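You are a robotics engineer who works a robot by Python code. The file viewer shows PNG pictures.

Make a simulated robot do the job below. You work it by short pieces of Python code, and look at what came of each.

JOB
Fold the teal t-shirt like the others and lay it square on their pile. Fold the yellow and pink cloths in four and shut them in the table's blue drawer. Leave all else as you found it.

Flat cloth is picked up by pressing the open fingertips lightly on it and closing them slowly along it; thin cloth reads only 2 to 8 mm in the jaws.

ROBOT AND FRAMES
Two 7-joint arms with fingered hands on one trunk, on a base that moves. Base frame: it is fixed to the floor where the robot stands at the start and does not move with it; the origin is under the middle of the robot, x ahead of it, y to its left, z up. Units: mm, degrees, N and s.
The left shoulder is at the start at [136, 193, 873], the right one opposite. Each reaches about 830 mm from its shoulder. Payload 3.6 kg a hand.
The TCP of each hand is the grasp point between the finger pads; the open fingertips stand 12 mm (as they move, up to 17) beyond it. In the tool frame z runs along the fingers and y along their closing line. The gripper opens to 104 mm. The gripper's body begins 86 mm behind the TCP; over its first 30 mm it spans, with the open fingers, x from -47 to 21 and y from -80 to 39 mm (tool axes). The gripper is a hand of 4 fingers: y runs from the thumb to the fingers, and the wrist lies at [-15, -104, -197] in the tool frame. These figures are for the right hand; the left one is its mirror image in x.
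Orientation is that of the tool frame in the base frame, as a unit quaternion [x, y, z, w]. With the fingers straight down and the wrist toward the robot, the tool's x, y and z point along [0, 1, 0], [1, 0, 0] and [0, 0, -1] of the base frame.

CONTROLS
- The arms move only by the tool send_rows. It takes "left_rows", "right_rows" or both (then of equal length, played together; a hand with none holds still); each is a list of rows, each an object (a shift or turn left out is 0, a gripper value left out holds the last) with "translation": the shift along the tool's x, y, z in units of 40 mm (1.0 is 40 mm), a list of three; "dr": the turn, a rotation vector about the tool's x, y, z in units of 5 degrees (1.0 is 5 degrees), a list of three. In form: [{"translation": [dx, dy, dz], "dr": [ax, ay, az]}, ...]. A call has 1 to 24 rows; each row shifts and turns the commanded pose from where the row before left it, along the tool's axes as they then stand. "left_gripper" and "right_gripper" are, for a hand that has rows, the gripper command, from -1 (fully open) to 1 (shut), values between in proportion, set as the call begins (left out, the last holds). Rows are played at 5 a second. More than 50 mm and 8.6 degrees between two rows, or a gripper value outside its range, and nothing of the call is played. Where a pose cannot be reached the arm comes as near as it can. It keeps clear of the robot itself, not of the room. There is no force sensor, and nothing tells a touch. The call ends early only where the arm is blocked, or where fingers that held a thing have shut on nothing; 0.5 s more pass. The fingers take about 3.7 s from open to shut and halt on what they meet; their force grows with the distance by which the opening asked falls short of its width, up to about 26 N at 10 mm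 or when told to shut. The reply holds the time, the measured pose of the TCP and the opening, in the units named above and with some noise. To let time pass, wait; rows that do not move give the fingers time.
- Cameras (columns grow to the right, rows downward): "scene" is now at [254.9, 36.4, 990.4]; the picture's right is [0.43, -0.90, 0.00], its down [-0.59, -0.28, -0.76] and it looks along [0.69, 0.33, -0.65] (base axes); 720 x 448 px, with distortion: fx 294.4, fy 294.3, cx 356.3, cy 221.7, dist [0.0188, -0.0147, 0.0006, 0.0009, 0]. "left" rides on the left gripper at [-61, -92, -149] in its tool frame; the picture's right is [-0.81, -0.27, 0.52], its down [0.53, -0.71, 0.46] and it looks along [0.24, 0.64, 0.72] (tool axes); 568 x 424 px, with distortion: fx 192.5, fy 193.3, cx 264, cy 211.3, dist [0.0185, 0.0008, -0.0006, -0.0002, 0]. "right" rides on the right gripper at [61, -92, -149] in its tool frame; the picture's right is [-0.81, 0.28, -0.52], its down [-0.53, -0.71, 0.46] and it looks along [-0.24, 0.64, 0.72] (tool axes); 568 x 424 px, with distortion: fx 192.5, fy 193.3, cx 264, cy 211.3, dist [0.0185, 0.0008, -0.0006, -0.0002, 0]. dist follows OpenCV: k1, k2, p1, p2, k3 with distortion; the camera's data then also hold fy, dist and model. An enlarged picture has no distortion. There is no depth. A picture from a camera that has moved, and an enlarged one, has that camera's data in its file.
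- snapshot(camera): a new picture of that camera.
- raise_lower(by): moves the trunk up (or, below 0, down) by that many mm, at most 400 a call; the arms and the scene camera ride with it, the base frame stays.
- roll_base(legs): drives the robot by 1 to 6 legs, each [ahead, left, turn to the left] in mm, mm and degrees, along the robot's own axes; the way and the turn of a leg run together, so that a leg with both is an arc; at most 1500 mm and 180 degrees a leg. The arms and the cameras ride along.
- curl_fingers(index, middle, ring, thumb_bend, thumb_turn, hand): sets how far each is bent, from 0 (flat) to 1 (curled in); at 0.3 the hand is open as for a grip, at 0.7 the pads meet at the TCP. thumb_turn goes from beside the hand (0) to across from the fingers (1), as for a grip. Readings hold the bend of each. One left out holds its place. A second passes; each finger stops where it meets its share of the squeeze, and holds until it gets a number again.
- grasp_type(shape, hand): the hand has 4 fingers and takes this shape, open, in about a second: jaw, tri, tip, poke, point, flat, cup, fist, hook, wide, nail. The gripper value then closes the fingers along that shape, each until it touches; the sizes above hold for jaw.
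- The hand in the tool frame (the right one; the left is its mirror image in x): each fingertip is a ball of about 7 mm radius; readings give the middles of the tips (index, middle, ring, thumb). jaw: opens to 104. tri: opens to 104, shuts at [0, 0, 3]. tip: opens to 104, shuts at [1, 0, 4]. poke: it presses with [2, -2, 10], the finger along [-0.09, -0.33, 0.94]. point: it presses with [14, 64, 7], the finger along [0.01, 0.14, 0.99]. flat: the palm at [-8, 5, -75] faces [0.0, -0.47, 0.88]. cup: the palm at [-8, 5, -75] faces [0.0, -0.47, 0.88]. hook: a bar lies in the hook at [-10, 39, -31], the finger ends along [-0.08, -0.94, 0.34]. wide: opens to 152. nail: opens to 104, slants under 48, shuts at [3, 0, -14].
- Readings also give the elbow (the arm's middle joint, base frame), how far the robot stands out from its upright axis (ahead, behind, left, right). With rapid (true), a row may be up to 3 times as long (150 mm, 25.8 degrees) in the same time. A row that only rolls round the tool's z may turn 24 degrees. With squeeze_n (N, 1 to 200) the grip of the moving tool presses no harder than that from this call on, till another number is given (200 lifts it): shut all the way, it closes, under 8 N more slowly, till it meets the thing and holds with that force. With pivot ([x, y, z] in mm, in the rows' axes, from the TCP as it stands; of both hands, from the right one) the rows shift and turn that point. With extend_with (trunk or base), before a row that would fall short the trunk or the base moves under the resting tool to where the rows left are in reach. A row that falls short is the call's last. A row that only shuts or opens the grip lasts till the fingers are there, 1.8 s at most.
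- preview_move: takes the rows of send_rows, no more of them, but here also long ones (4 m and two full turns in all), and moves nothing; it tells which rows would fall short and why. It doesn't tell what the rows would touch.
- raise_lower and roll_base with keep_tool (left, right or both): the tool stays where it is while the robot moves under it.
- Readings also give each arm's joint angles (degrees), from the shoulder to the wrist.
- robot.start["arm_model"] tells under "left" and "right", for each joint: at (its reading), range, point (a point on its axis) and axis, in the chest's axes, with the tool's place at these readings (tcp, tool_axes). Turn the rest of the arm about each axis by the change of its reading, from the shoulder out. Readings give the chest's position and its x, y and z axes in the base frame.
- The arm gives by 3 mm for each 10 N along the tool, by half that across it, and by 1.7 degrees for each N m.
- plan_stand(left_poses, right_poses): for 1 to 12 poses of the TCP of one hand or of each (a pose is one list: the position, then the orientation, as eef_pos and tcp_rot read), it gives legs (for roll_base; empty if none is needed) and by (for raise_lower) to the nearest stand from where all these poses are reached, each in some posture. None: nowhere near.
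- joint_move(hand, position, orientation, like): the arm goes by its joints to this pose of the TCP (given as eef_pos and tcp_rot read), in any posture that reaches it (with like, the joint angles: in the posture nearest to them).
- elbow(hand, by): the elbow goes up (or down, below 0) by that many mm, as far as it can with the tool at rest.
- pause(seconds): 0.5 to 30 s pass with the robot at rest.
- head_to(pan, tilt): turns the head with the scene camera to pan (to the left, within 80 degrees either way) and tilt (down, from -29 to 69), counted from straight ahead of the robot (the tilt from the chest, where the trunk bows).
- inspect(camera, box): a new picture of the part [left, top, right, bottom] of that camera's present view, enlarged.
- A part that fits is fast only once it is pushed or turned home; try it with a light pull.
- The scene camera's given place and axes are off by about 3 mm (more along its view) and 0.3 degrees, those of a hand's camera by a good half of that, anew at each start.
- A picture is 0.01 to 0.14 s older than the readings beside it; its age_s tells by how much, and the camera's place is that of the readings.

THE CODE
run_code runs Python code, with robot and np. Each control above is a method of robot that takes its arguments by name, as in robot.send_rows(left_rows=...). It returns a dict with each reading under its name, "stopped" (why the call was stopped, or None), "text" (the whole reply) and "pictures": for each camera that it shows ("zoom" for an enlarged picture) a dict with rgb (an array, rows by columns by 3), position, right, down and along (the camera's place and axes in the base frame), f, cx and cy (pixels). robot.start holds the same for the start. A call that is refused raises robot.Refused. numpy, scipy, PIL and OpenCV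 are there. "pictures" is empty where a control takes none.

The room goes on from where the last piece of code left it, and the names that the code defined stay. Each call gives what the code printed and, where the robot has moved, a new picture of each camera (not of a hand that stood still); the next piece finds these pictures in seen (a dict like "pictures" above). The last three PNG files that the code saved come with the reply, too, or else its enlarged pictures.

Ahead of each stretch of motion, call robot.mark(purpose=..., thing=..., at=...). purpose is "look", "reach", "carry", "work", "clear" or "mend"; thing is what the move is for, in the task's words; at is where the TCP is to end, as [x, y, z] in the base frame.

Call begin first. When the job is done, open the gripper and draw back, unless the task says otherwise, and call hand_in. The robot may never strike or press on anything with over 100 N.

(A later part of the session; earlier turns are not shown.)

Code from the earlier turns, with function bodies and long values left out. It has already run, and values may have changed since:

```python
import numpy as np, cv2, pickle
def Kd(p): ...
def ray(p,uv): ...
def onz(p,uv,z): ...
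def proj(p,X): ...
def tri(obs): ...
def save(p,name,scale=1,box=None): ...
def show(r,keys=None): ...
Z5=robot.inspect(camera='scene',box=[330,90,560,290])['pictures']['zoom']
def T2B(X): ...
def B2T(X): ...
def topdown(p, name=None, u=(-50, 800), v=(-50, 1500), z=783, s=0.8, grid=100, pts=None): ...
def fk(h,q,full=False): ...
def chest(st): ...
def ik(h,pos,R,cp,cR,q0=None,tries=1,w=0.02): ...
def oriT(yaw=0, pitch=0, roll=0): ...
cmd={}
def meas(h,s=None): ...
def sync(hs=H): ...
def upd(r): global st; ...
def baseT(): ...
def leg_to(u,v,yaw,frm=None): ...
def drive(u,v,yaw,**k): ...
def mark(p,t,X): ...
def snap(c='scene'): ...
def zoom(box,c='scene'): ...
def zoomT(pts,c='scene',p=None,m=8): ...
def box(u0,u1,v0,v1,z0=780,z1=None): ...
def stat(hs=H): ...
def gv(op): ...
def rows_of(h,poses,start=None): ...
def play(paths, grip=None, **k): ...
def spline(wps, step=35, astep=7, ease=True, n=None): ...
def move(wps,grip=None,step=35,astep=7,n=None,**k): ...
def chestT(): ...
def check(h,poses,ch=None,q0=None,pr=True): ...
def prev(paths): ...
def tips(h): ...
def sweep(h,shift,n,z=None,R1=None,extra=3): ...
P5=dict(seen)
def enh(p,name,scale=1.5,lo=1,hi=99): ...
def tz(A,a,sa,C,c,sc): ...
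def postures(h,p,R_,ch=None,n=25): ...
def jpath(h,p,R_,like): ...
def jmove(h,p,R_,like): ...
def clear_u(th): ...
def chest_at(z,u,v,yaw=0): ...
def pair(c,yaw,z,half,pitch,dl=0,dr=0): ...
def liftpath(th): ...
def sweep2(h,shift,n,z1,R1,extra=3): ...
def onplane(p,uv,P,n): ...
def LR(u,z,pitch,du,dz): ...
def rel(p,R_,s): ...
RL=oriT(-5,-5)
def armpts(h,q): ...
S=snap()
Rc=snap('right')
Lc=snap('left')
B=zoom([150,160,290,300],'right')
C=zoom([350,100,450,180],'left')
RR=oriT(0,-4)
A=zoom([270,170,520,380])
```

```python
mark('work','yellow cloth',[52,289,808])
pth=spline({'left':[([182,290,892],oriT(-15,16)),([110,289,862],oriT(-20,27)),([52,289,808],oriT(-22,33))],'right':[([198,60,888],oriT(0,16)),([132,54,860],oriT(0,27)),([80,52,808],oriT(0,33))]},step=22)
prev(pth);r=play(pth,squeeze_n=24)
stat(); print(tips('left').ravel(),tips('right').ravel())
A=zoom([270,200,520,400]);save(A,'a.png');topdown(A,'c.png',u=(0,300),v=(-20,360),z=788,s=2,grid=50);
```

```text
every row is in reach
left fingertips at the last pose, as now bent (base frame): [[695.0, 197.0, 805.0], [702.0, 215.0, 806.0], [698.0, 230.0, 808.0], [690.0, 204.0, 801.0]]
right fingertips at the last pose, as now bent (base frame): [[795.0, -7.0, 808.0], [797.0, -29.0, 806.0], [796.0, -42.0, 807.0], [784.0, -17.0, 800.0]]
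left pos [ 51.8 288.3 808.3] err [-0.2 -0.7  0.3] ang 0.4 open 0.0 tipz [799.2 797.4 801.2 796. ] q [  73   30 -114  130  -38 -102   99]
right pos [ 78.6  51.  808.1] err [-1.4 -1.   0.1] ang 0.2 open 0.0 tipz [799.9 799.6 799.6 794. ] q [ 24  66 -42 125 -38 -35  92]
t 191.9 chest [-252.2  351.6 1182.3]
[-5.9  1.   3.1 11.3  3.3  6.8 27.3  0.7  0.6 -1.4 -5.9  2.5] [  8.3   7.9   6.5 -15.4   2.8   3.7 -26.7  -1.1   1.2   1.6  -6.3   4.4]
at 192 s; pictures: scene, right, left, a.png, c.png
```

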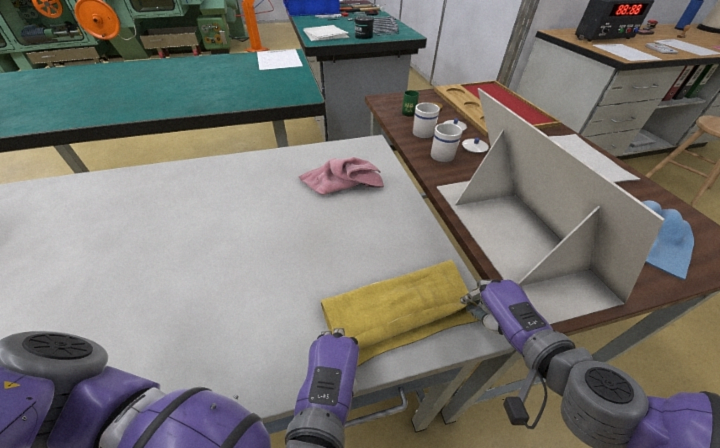

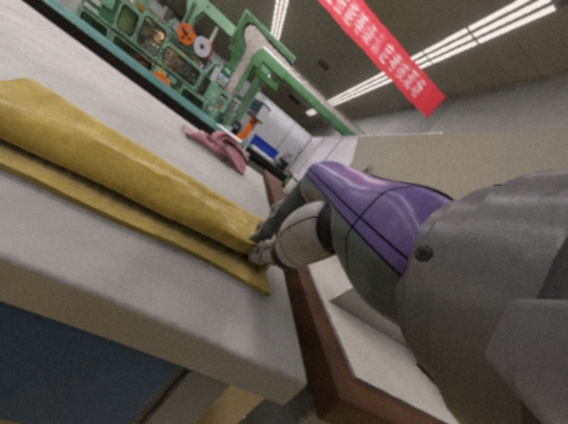

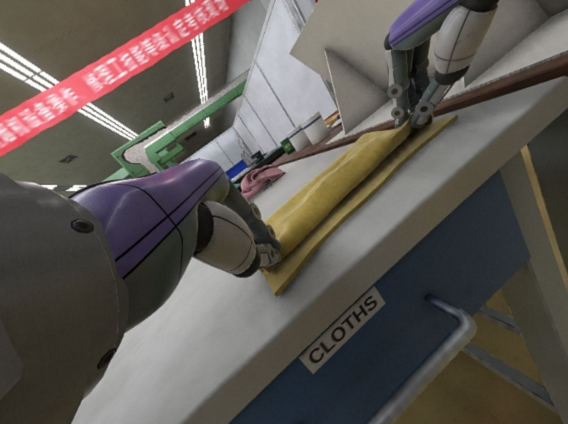

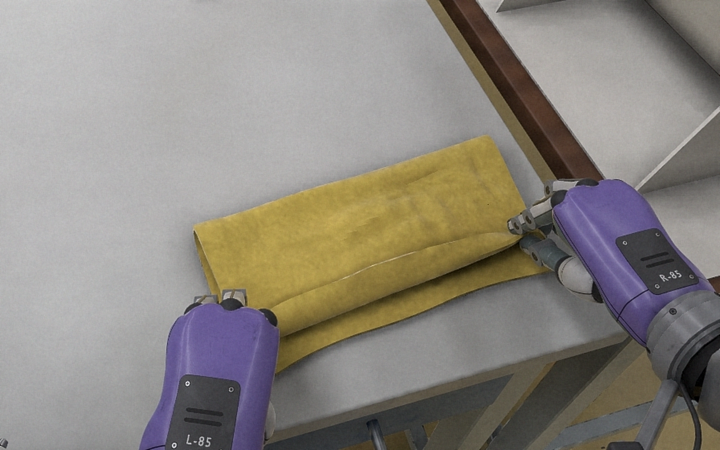

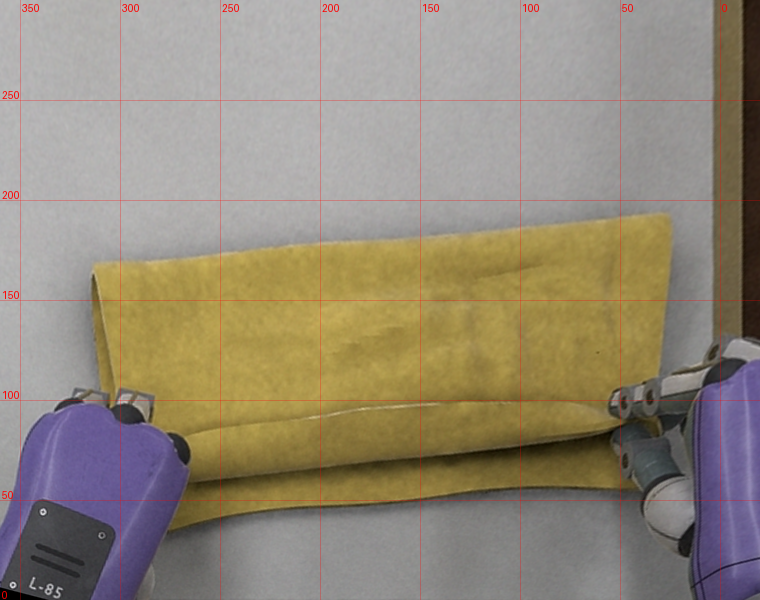

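```python
RL=oriT(-22,46);RR=oriT(0,46)
pth=spline({'left':[([50,287,811],RL)],'right':[([77,55,811],RR)]},step=8,astep=5)
prev(pth);r=play(pth)
mark('clear','yellow cloth',[10,305,850])
pl,Rl=cmd['left'];pr,Rr_=cmd['right']
def rel2(p,R_,s): return [(p+[-1,0,1],R_),(p+[-3,0,3],R_),(p+[-7,1*s,5],R_),(p+[-14,3*s,7],R_),(p+[-24,6*s,9],R_),(p+[-34,9*s,14],R_),(p+[-40,12*s,30],R_)]
pth={'left':rel2(pl,Rl,1),'right':rel2(pr,Rr_,0)}
prev(pth);r=play(pth,grip={'left':gv(26),'right':gv(26)});stat()
A=zoom([270,200,520,400]);save(A,'a.png');topdown(A,'c.png',u=(0,300),v=(-20,360),z=788,s=2,grid=50);
```

```text
every row is in reach
left fingertips at the last pose, as now bent (base frame): [[696.0, 194.0, 810.0], [702.0, 212.0, 809.0], [697.0, 227.0, 811.0], [692.0, 200.0, 805.0]]
right fingertips at the last pose, as now bent (base frame): [[792.0, -4.0, 813.0], [794.0, -27.0, 810.0], [792.0, -40.0, 810.0], [783.0, -14.0, 803.0]]
every row is in reach
left fingertips at the last pose, as now bent (base frame): [[655.0, 194.0, 840.0], [660.0, 212.0, 839.0], [655.0, 227.0, 841.0], [650.0, 200.0, 835.0]]
right fingertips at the last pose, as now bent (base frame): [[754.0, -16.0, 843.0], [756.0, -38.0, 840.0], [754.0, -52.0, 840.0], [745.0, -25.0, 834.0]]
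left pos [  9.9 297.6 841.7] err [-0.1 -1.4  0.7] ang 0.2 open 27.5 tipz [845.7 845.9 848.8 817. ] q [  51   33 -105  130  -69  -97   87]
right pos [ 36.   54.5 840.8] err [-1.  -0.5 -0.2] ang 0.3 open 28.1 tipz [844.7 845.2 848.3 816.1] q [  1  66 -28 128 -75 -38 119]
t 195.3 chest [-252.2  351.6 1182.5]
at 195 s; pictures: scene, right, left, a.png, c.png
```

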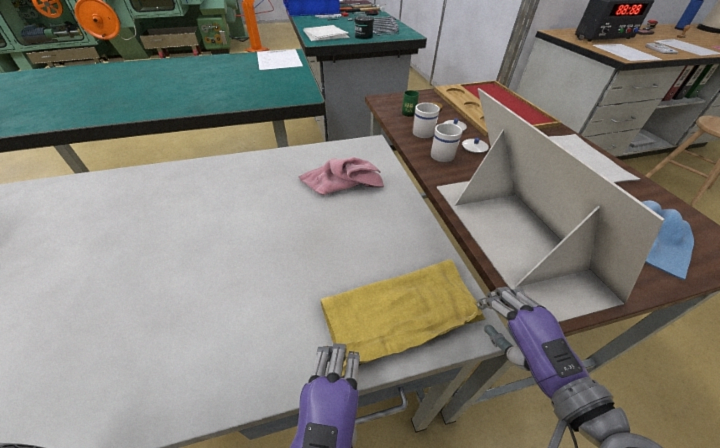

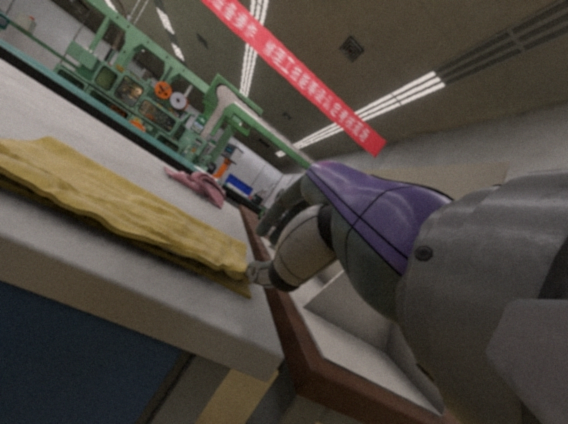

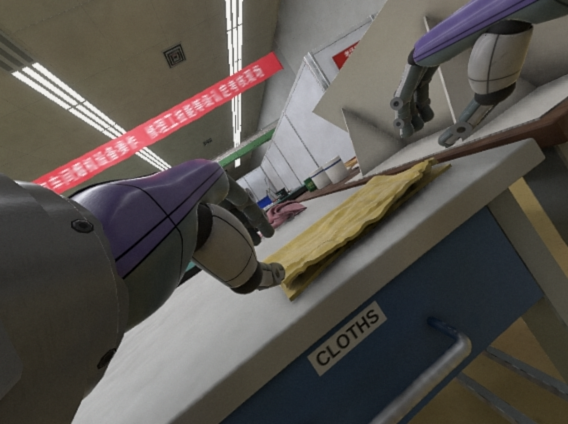

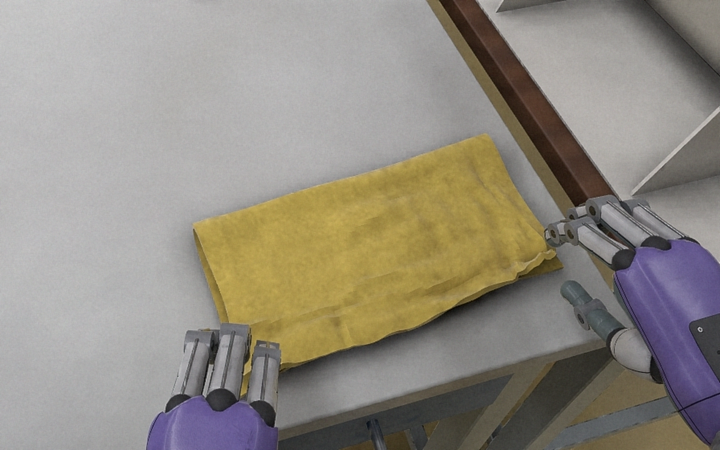

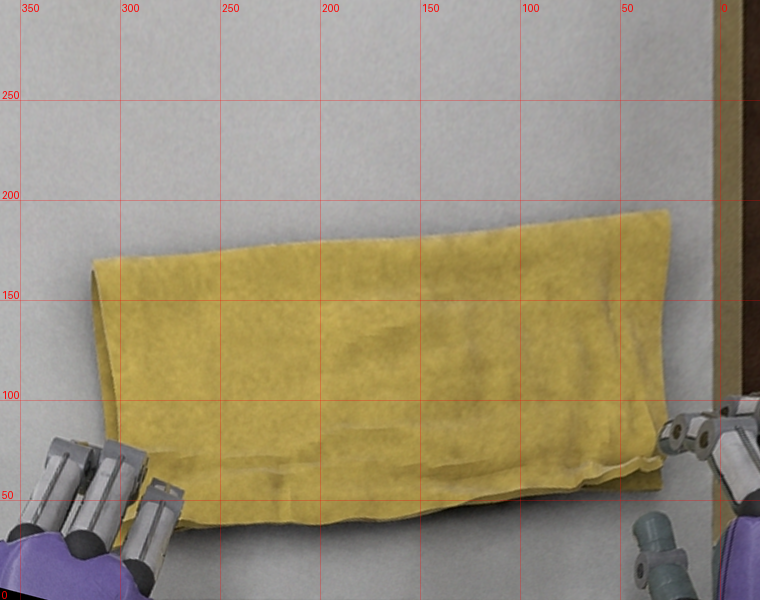

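```python
RL=oriT(-88,-6)
pr,Rr_=cmd['right']
pth=spline({'left':[([45,280,865],oriT(-32,38)),([95,180,872],oriT(-62,16)),([122,48,835],oriT(-86,-3)),([122,40,812],RL)],'right':[(pr+[-25,-15,12],Rr_),(pr+[-65,-55,30],Rr_),(pr+[-90,-85,40],Rr_),(pr+[-92,-88,40],Rr_)]},astep=7.5)
prev(pth);e,Q=check('left',pth['left'])
if e.max()<2:
    mark('reach','yellow cloth',[122,40,812])
    r=play(pth,grip={'left':gv(46)});stat()
    ZL=zoom([190,130,390,350],'left')
```

```text
every row is in reach
left fingertips at the last pose, as now bent (base frame): [[833.0, -37.0, 806.0], [850.0, -31.0, 806.0], [866.0, -26.0, 810.0], [826.0, 4.0, 812.0]]
right fingertips at the last pose, as now bent (base frame): [[697.0, -126.0, 892.0], [702.0, -142.0, 892.0], [704.0, -158.0, 895.0], [671.0, -140.0, 863.0]]
left err [0 0 0 0 0 0 0 0 0 0 0 0 0] q end [101  -6 -97  63  79 -47  -3]
left pos [121.4  38.9 812.5] err [-0.6 -1.1  0.5] ang 0.4 open 45.2 tipz [798.5 798.4 802.2 805.9] q [102  -6 -97  63  79 -48  -3]
right pos [-55.4 -34.1 881. ] err [-0.4 -1.1  0. ] ang 0.3 open 28.1 tipz [884.9 885.4 888.5 856.3] q [-17 108 -40 129 -86 -80 154]
t 198.4 chest [-252.1  351.6 1181.8]
at 198 s; pictures: scene, right, left, 267_zoom.png
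```

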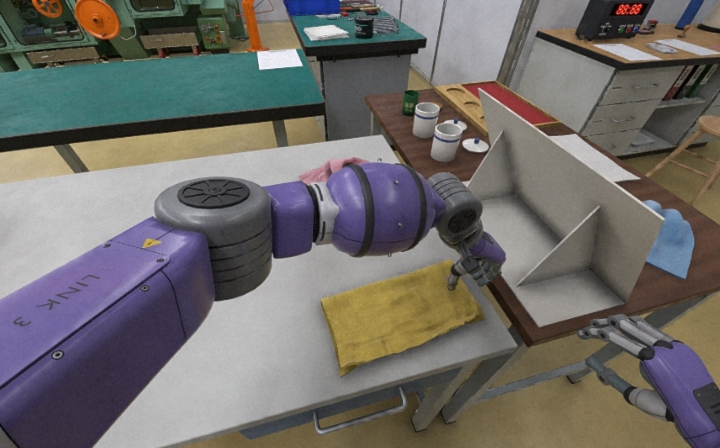

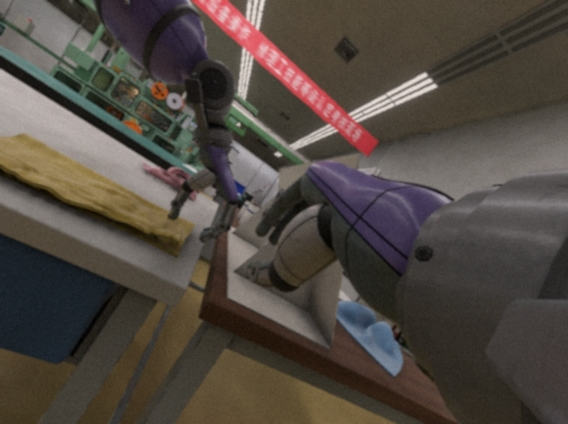

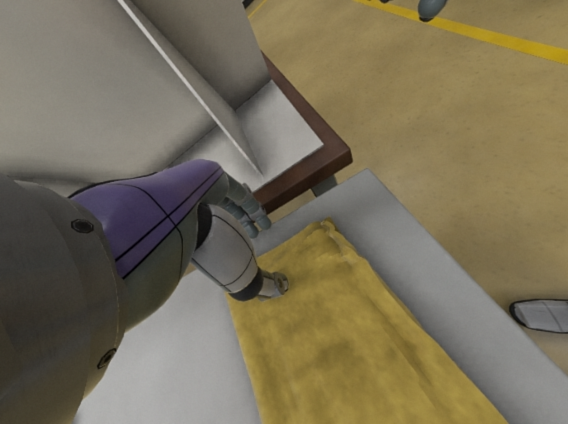

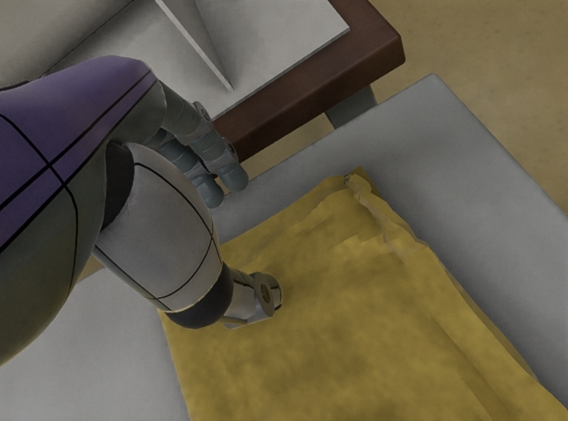

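```python
Lc=snap('left');print(B2T(onz(Lc,[(258,256),(320,222)],787)),B2T(onz(Lc,[(275,222),(368,168)],780)))
r=move({'left':[([122,42,792],RL)]},step=12);stat(['left'])
mark('work','yellow cloth',[120,125,875])
r=play({'left':sweep2('left',-19,7,791.5,oriT(-88,-10))},grip={'left':1},squeeze_n=24)
stat(['left']); print(tips('left').ravel())
r=move({'left':[([122,76,822],oriT(-90,-3)),([119,125,875],oriT(-92,12))]},step=22)
stat(['left']); print(tips('left').ravel())
ZL=zoom([190,150,420,400],'left');ZR=zoom([0,80,260,300],'right')
```

```text
[[144.9  29.8 787. ]
 [ 68.4  30.1 787. ]] [[113.8  -0.6 780. ]
 [  1.1   0.8 780. ]]
left pos [121.8  40.4 794.4] err [-0.2 -1.6  2.4] ang 0.3 open 45.2 tipz [780.5 780.4 784.2 787.7] q [ 98  -6 -94  61  76 -48  -5]
t 199.0 chest [-252.5  351.8 1182.3]
left pos [121.7  59.2 794.1] err [ 0.4 -1.8  2.6] ang 0.2 open 0.0 tipz [781.  781.7 786.4 786. ] q [ 98  -5 -93  62  75 -53  -5]
t 201.5 chest [-252.6  351.8 1182.8]
[ -6.3   5.5   5.2  12.1   4.1   4.7  28.3   0.2   0.6  -0.2 -14.4   3.6]
left pos [118.5 123.7 875.6] err [-0.5 -1.3  0.6] ang 0.4 open 0.0 tipz [864.  863.4 868.1 862.5] q [ 97  23 -86  98  73 -40  -4]
t 203.4 chest [-252.1  351.5 1181.6]
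[ -6.5   5.6   5.8  14.1   4.    6.2  28.3   0.2   0.6   0.1 -10.5   4.1]
at 203 s; pictures: scene, left, 273_zoom.png, 274_zoom.png
```

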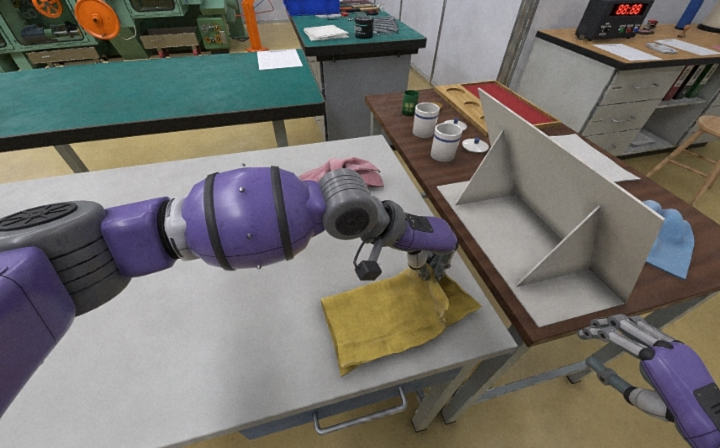

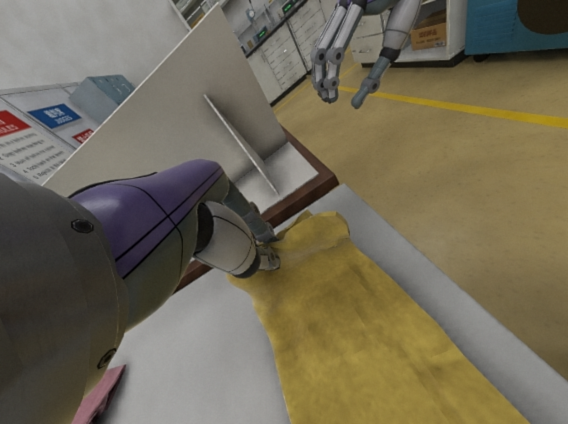

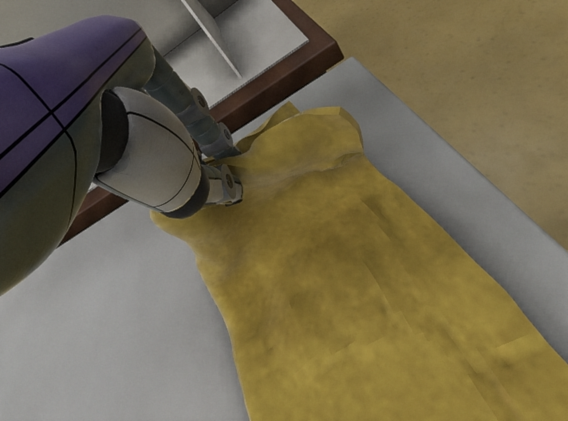

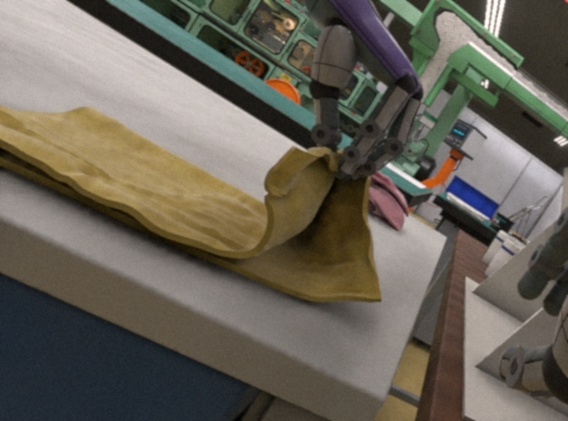

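```python
mark('mend','yellow cloth',[120,68,801])
r=move({'left':[([121,82,835],oriT(-90,4)),([120,66,803],oriT(-90,4))]},step=20)
stat(['left']); print(tips('left').ravel())
ZL=zoom([200,160,380,340],'left');ZR=zoom([100,160,240,280],'right');A=zoom([400,240,510,340])
```

```text
left pos [120.   65.2 802.9] err [-0.  -0.8 -0.1] ang 0.1 open 0.0 tipz [791.4 791.6 795.3 791.5] q [ 93   6 -90  76  70 -41  -5]
t 205.2 chest [-252.1  351.7 1181.7]
[ -5.8   4.6   4.8  14.1   4.1   4.6  28.3   0.2   0.6   0.7 -10.2   3.7]
at 205 s; pictures: scene, left, 277_zoom.png, 278_zoom.png, 279_zoom.png
```

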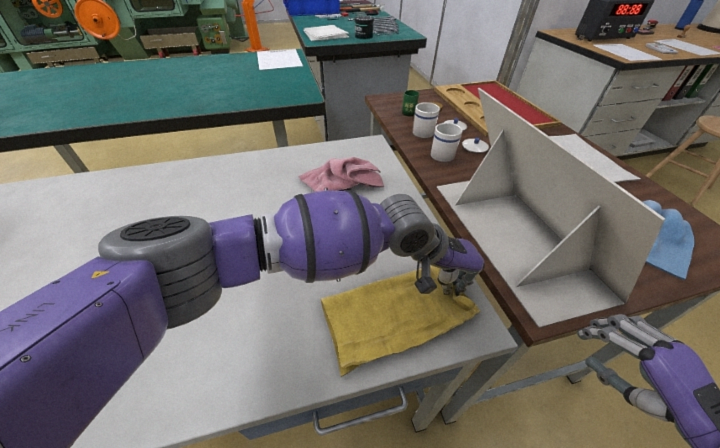

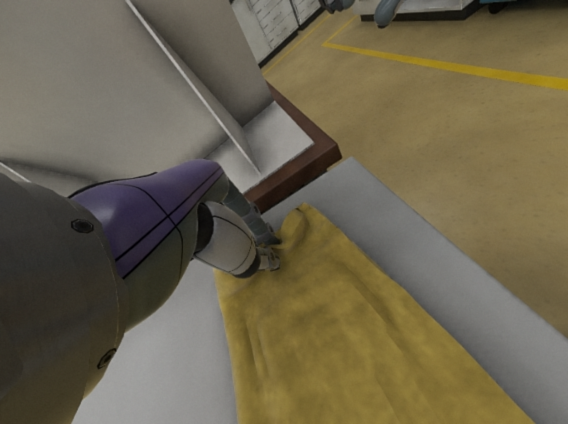

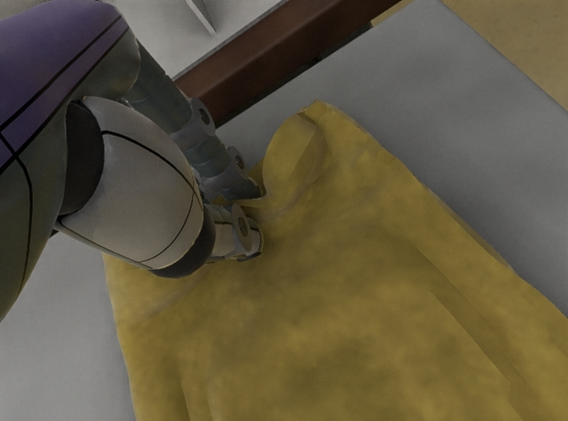

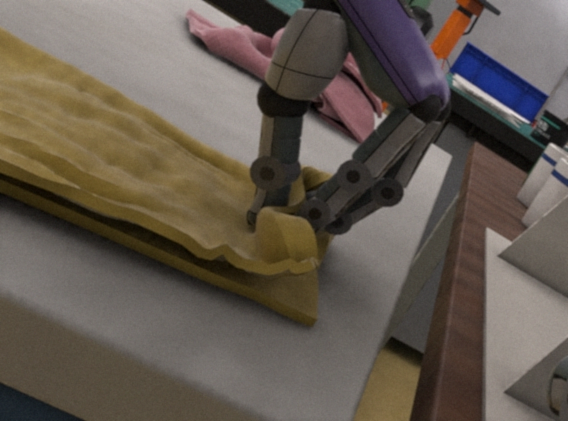

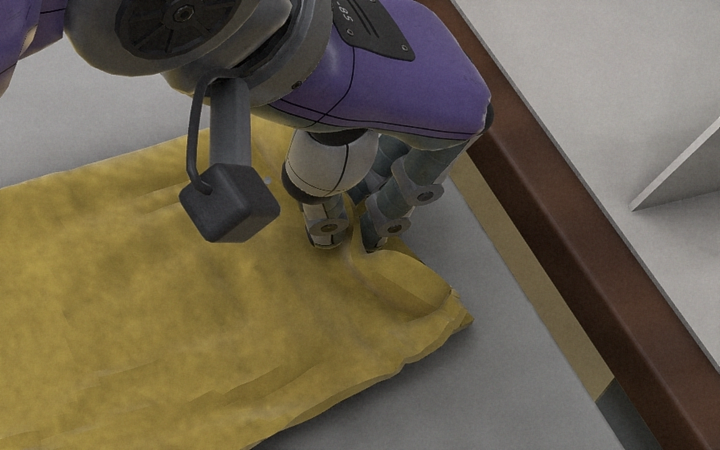

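```python
print(B2T(onz(A,[(472,318),(440,277),(403,241)],784)))
print(B2T(onz(ZL,[(318,101),(258,165),(290,118)],784)))
print(B2T(onz(ZR,[(314,320),(320,260),(332,238)],784)))
p,R_=meas('left');print(tips('left')@R_.T+p)
```

```text
[[ 72.9  28.5 784. ]
 [ 93.3  31.5 784. ]
 [113.   38.  784. ]]
[[ 70.2  25.4 784. ]
 [108.4  38.9 784. ]
 [ 85.4  25.  784. ]]
[[ 74.6  27.8 784. ]
 [141.9  42.2 784. ]
 [182.5  45.1 784. ]]
[[114.2  60.2 798.4]
 [134.1  60.8 798.6]
 [148.3  65.  802.3]
 [120.7  75.1 798.5]]
at 205 s; pictures: none, as the robot has not moved
```

```python
R8=oriT(-90,8)
r=move({'left':[([120,78,802],R8),([120,87,798.5],R8)]},step=10)
pth={'left':[([120,87-16*i/5,798.5+.5*i/5],R8) for i in range(1,6)]+[([120,71,799],R8)]*2}
r=play(pth,grip={'left':gv(36)});stat(['left'])
ZR=zoom([100,160,240,280],'right');save(ZR,'a.png')
r=move({'left':[([120,71,793],oriT(-90,-2))]},step=3,astep=4);stat(['left'])
p,R_=meas('left');print(tips('left')@R_.T+p)
ZL=zoom([200,160,380,340],'left');ZR=zoom([100,160,240,280],'right');save(ZL,'b.png');save(ZR,'c.png')
```

```text
left pos [119.9  70.1 800.2] err [-0.1 -0.9  1.2] ang 0.3 open 37.3 tipz [792.  792.3 796.  787. ] q [ 92   9 -90  79  69 -37  -6]
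t 208.2 chest [-252.3  351.7 1182.1]
left pos [120.   69.5 795.2] err [ 0.  -1.5  2.2] ang 0.1 open 34.9 tipz [782.6 782.9 786.7 786. ] q [ 95   3 -91  72  72 -46  -5]
t 209.5 chest [-252.4  351.8 1182.2]
[[114.6  44.1 789.6]
 [130.6  44.5 789.9]
 [147.7  44.4 793.7]
 [120.2  95.7 793. ]]
at 209 s; pictures: scene, left, a.png, b.png, c.png
```

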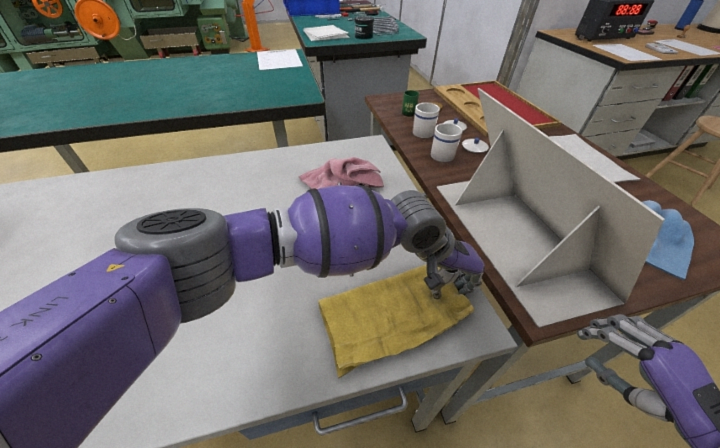

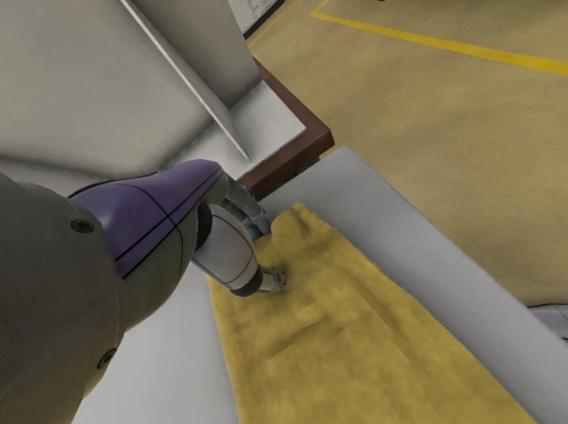

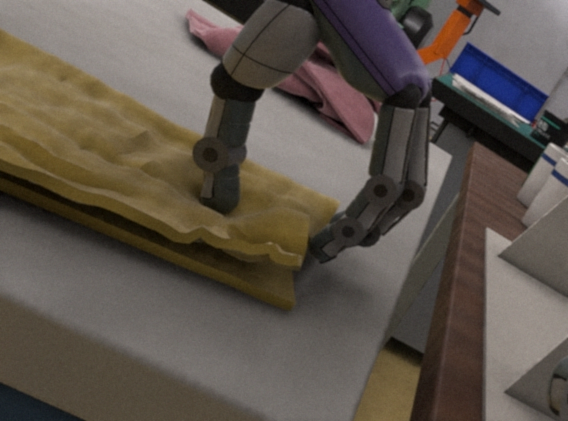

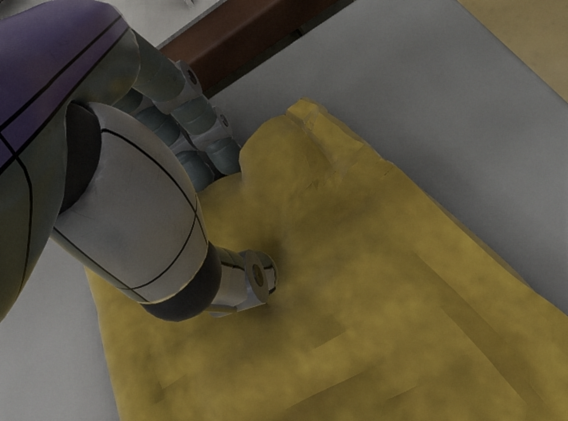

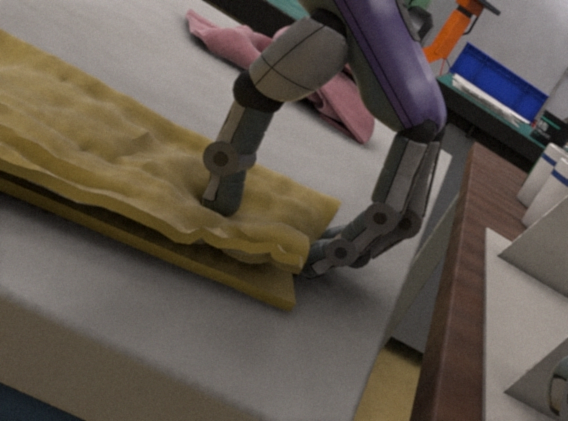

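```python
r=move({'left':[([120,71,791],oriT(-90,-7))]},step=3,astep=4);stat(['left'])
r=play({'left':sweep2('left',-13,5,790.5,oriT(-90,-12),extra=4)},grip={'left':1},squeeze_n=24)
stat(['left']); print(tips('left').ravel())
ZL=zoom([200,160,380,340],'left');ZR=zoom([100,160,240,280],'right');A=zoom([400,240,510,340])
```

```text
left pos [119.7  69.5 794.3] err [-0.3 -1.5  3.3] ang 0.2 open 37.3 tipz [779.5 779.9 783.7 788.6] q [ 96   0 -92  69  73 -51  -5]
t 210.3 chest [-252.5  351.6 1182.2]
left pos [120.3  83.2 793.1] err [ 0.3 -0.8  2.6] ang 0.4 open 0.0 tipz [781.2 781.6 786.4 785.7] q [ 98  -2 -93  68  74 -56  -5]
t 212.6 chest [-252.6  352.  1182.2]
[ -5.6   5.1   3.9  12.6   2.4   4.1  26.5  -0.1  -0.2   1.4 -14.1   3.5]
at 213 s; pictures: scene, left, 290_zoom.png, 291_zoom.png, 292_zoom.png
```

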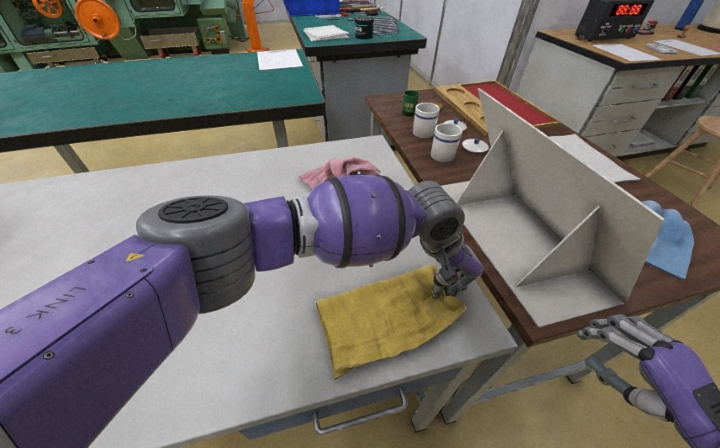

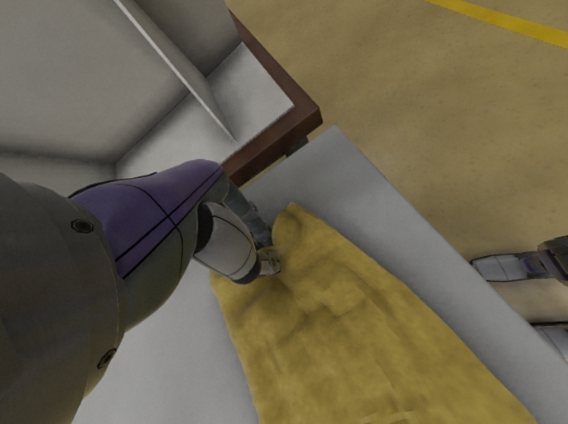

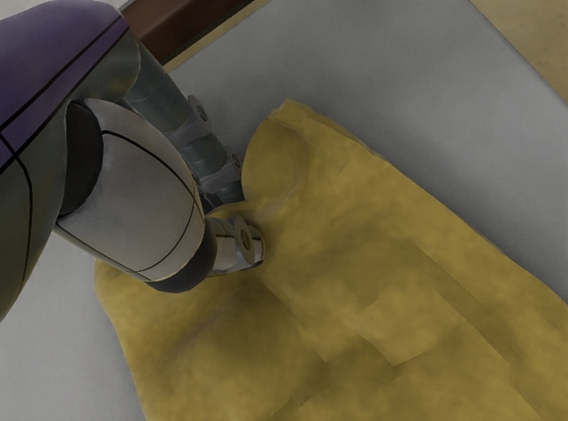

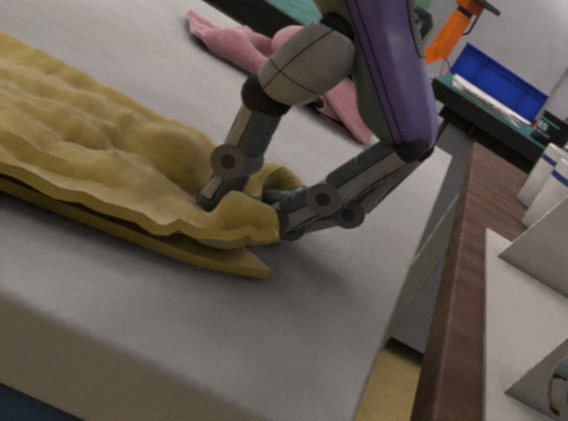

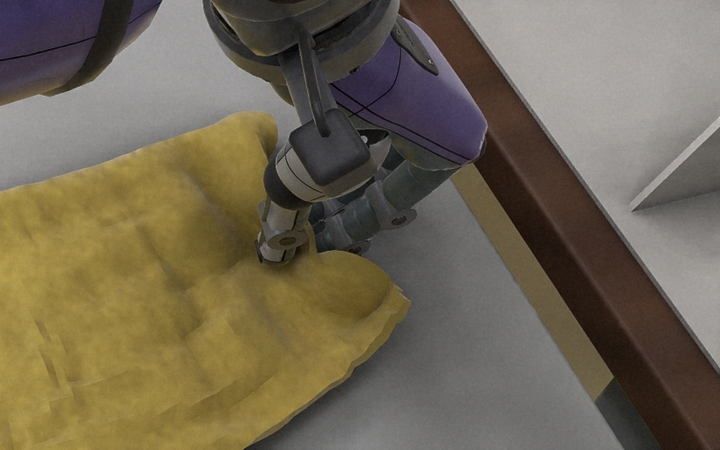

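```python
r=move({'left':[([120,90,825],oriT(-90,-6))]},step=12);stat(['left']); print(tips('left').ravel())
ZR=zoom([80,140,230,270],'right');A=zoom([300,230,510,390])
```

```text
left pos [120.3  89.2 825.7] err [ 0.3 -0.8  0.7] ang 0.1 open 0.0 tipz [814.1 813.5 818.9 815.6] q [100   5 -92  78  74 -52  -2]
t 214.1 chest [-252.3  351.7 1182.7]
[ -7.5   5.    4.1   7.    4.4   4.8  26.5  -0.1  -0.2  -2.  -12.5   4.4]
at 214 s; pictures: scene, left, 295_zoom.png, 296_zoom.png
```

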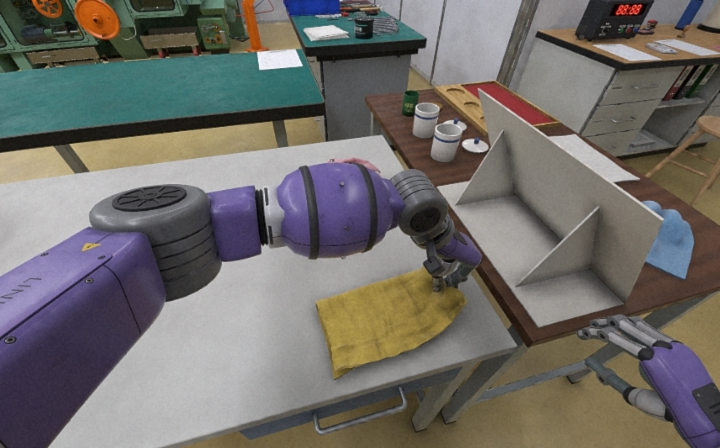

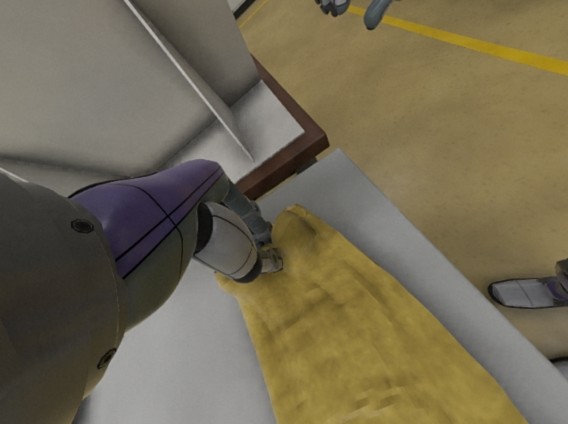

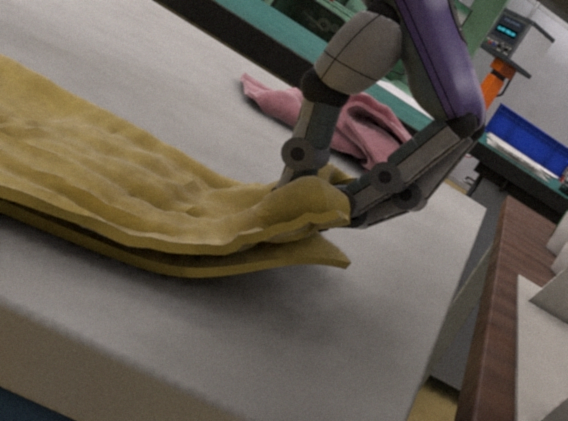

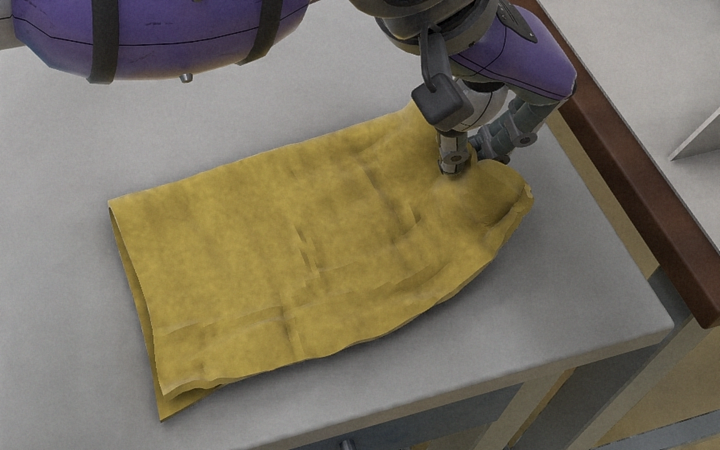

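```python
E=B2T(onz(A,[(108,203),(162,420),(162,392)],786));print(E)
mid=(E[0]+E[1])/2;print(mid)
mark('work','yellow cloth',[103,265,850])
pth=spline({'left':[([117,130,878],oriT(-91,8)),([112,190,895],oriT(-92,24)),([106,255,865],oriT(-92,36))]},step=20,astep=6)
prev(pth);r=play(pth);stat(['left']); print(tips('left').ravel())
ZR=zoom([0,100,230,270],'right');A=zoom([300,230,510,390]);ZL=zoom([200,160,380,340],'left')
```

```text
[[167.2 323.8 786. ]
 [ 24.7 315.6 786. ]
 [ 39.3 312.6 786. ]]
[ 95.9 319.7 786. ]
every row is in reach
left fingertips at the last pose, as now bent (base frame): [[751.0, 178.0, 866.0], [765.0, 181.0, 864.0], [783.0, 192.0, 866.0], [753.0, 193.0, 855.0]]
left pos [105.8 254.1 865.9] err [-0.2 -0.9  0.9] ang 0.6 open 0.0 tipz [858.3 856.9 859.1 850. ] q [ 68  51 -68 112 115 -22 -64]
t 217.0 chest [-252.1  351.5 1182.1]
[ -7.1   5.7   4.8   6.9   4.9   6.   26.5  -0.1  -0.2  -2.5 -10.8   3.2]
at 217 s; pictures: scene, left, 300_zoom.png, 301_zoom.png, 302_zoom.png
```

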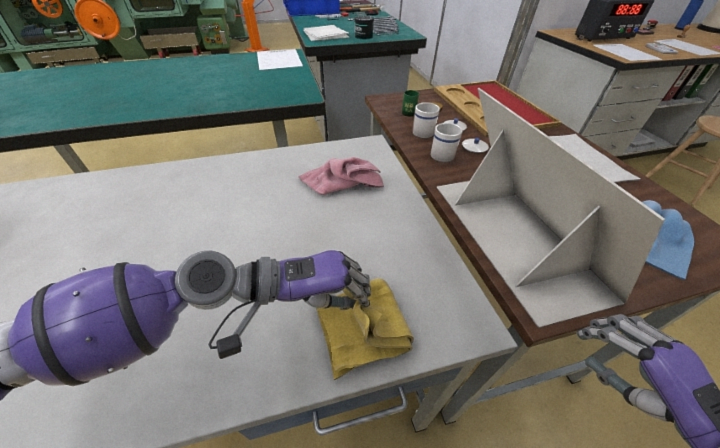

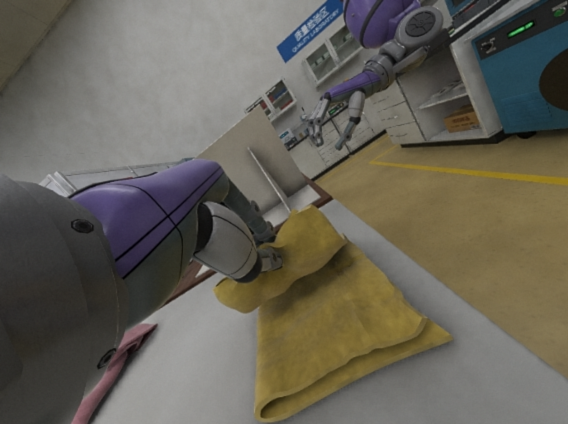

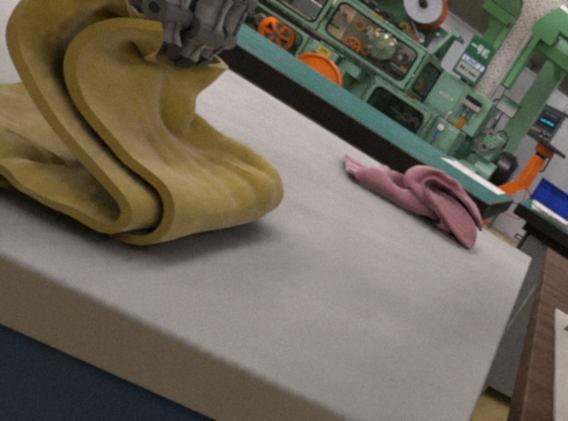

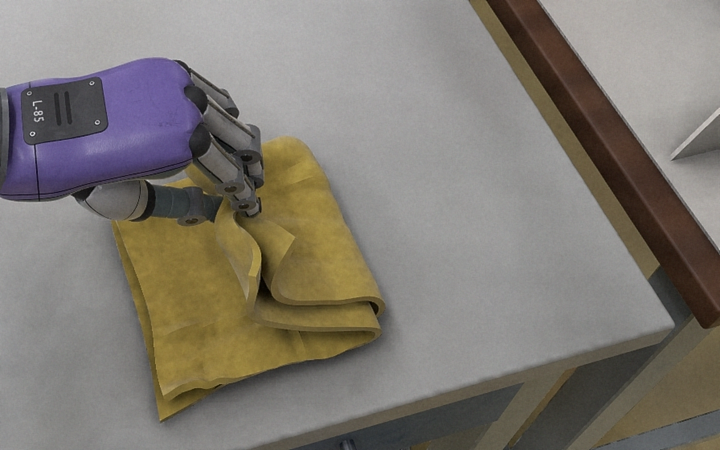

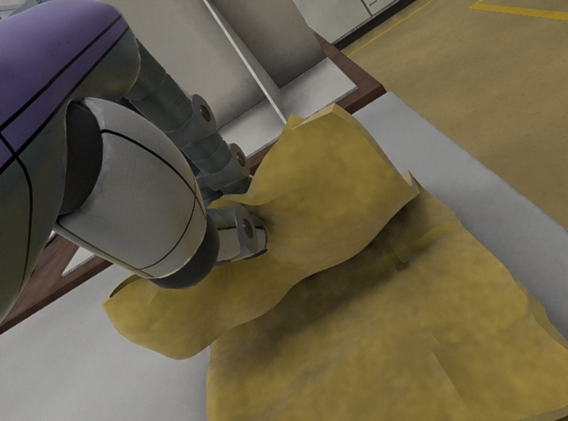

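```python
mark('work','yellow cloth',[100,305,824])
pth=spline({'left':[([103,288,848],oriT(-90,48)),([101,305,824],oriT(-88,54))]},step=12,astep=4)
prev(pth);c,cr=chestT();e,Q=check('left',pth['left']);print(*armpts('left',Q[-1]))
r=play(pth);stat(['left']); print(tips('left').ravel())
A=zoom([280,240,450,390]);ZL=zoom([190,160,400,370],'left')
```

```text
every row is in reach
left fingertips at the last pose, as now bent (base frame): [[734.0, 223.0, 827.0], [747.0, 227.0, 825.0], [763.0, 241.0, 825.0], [735.0, 235.0, 814.0]]
left err [0 0 0 0 0 0 0 0] q end [  33   44  -36   99  144  -42 -109]
[-91.7 718.5 938.3] [108.3 526.4 855.4]
left pos [101.  304.3 824.7] err [ 0.  -0.7  0.7] ang 0.4 open 0.0 tipz [819.5 817.8 817.9 807.1] q [  32   43  -35  100  142  -42 -109]
t 219.1 chest [-252.4  351.7 1183.2]
[ -7.1   5.7   4.8   6.2   4.2   5.7  26.5  -0.1  -0.2  -2.5 -10.8   3.2]
at 219 s; pictures: scene, left, 306_zoom.png, 307_zoom.png
```

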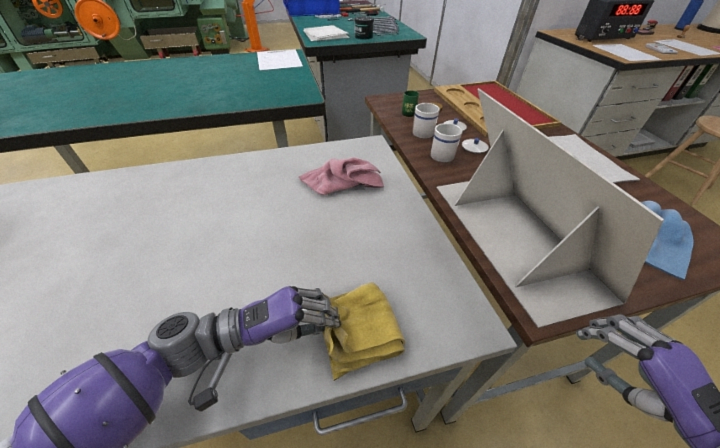

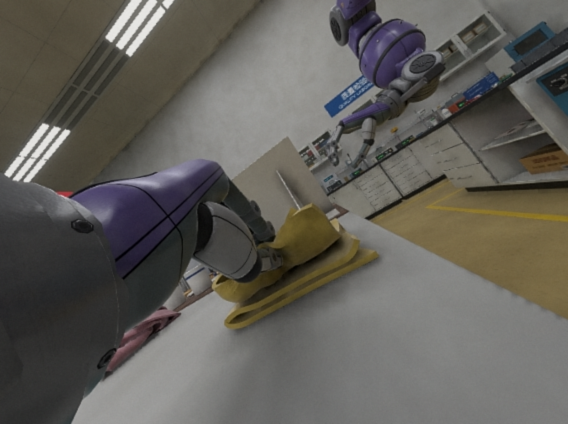

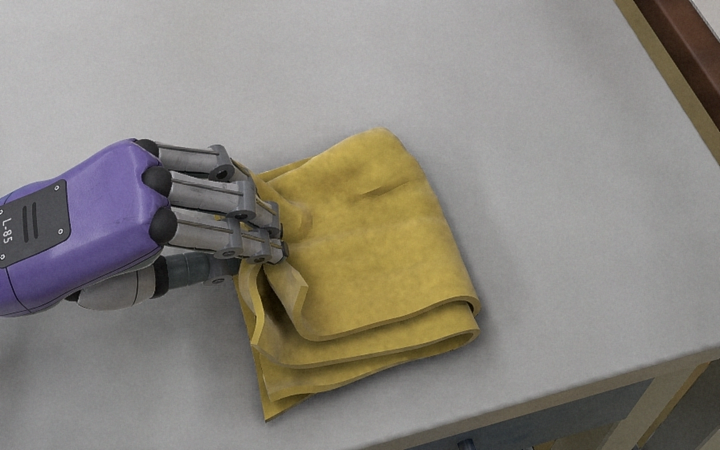

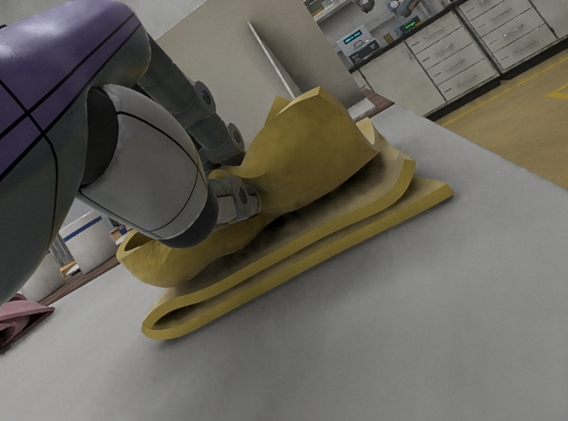

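```python
mark('clear','yellow cloth',[100,375,870])
Rl=cmd['left'][1]
pth={'left':[([96,302,823],Rl),([92,299,822],Rl),([91,299,824],Rl),([91,301,827],Rl),([91,306,829],Rl),([91,318,830],Rl),([92,335,831],Rl),([94,355,838],Rl)]}
r=play({'left':pth['left'][:2]})
r=play({'left':pth['left'][2:]},grip={'left':gv(28)})
r=move({'left':[([110,390,880],oriT(-75,35))]},step=20)
stat(['left'])
A=zoom([290,260,440,390]);save(A,'a.png',1.3);topdown(A,'c.png',u=(0,230),v=(130,380),z=795,s=3,grid=50);
```

```text
left pos [108.8 388.7 881. ] err [-1.2 -1.3  1. ] ang 0.3 open 28.4 tipz [883.1 882.7 886.  859.1] q [ 29  73 -34 126 129 -14 -76]
t 222.9 chest [-252.4  351.7 1182.5]
at 223 s; pictures: scene, left, a.png, c.png
```

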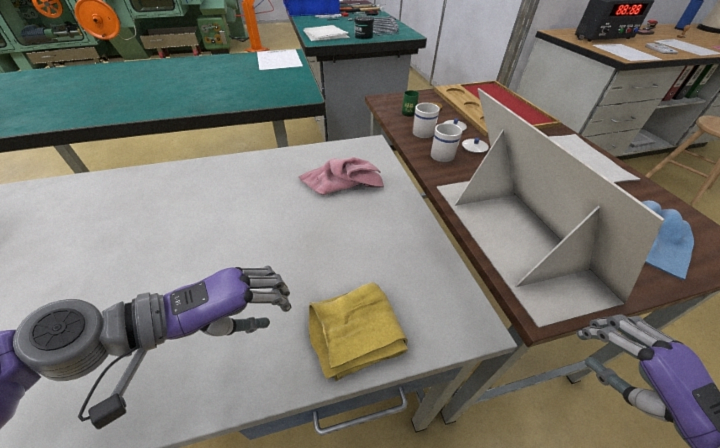

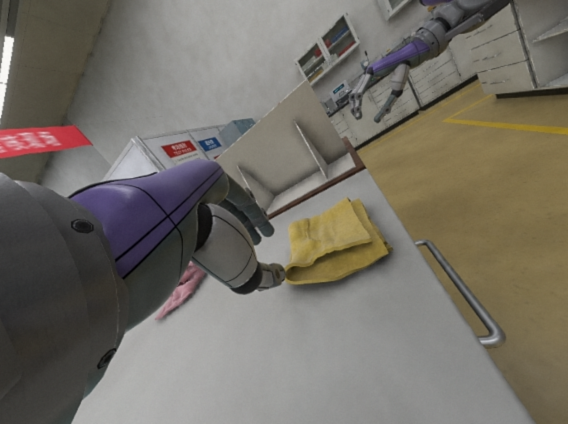

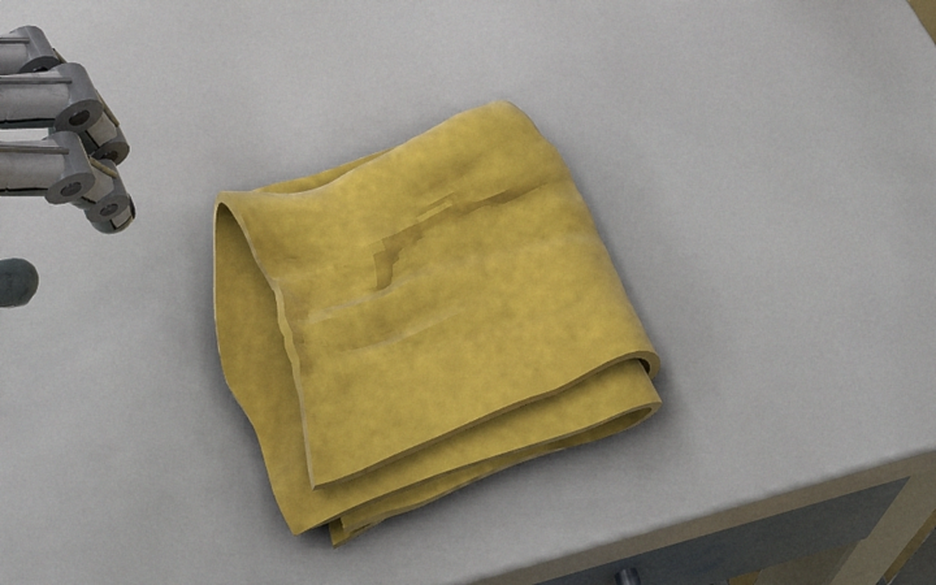

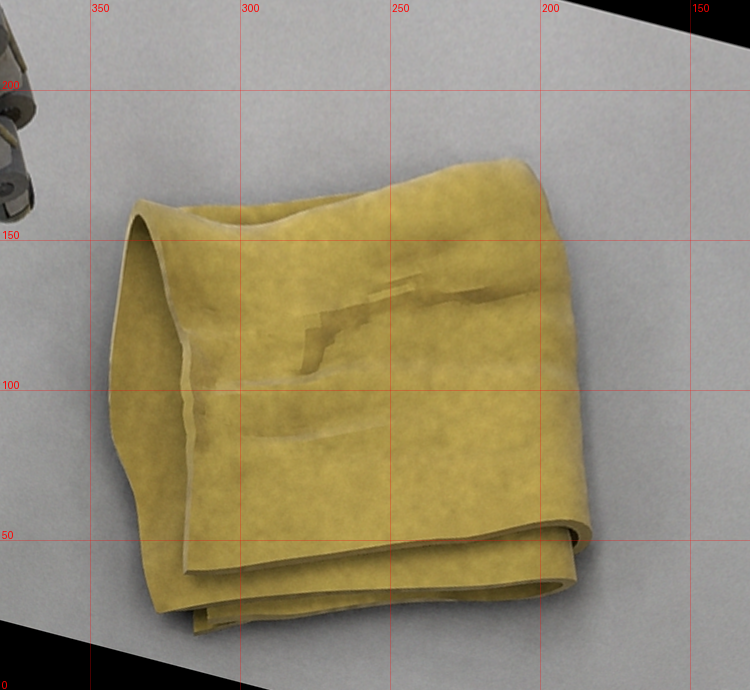

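```python
K1=zoom([290,140,400,208]);save(K1,'a.png',1.6)
YEL=A
save(Z5,'b.png',4,(290,35,460,125))
save(P5['right'],'c.png',5,(270,240,450,420))
```

```text
at 223 s; pictures: a.png, b.png, c.png
```

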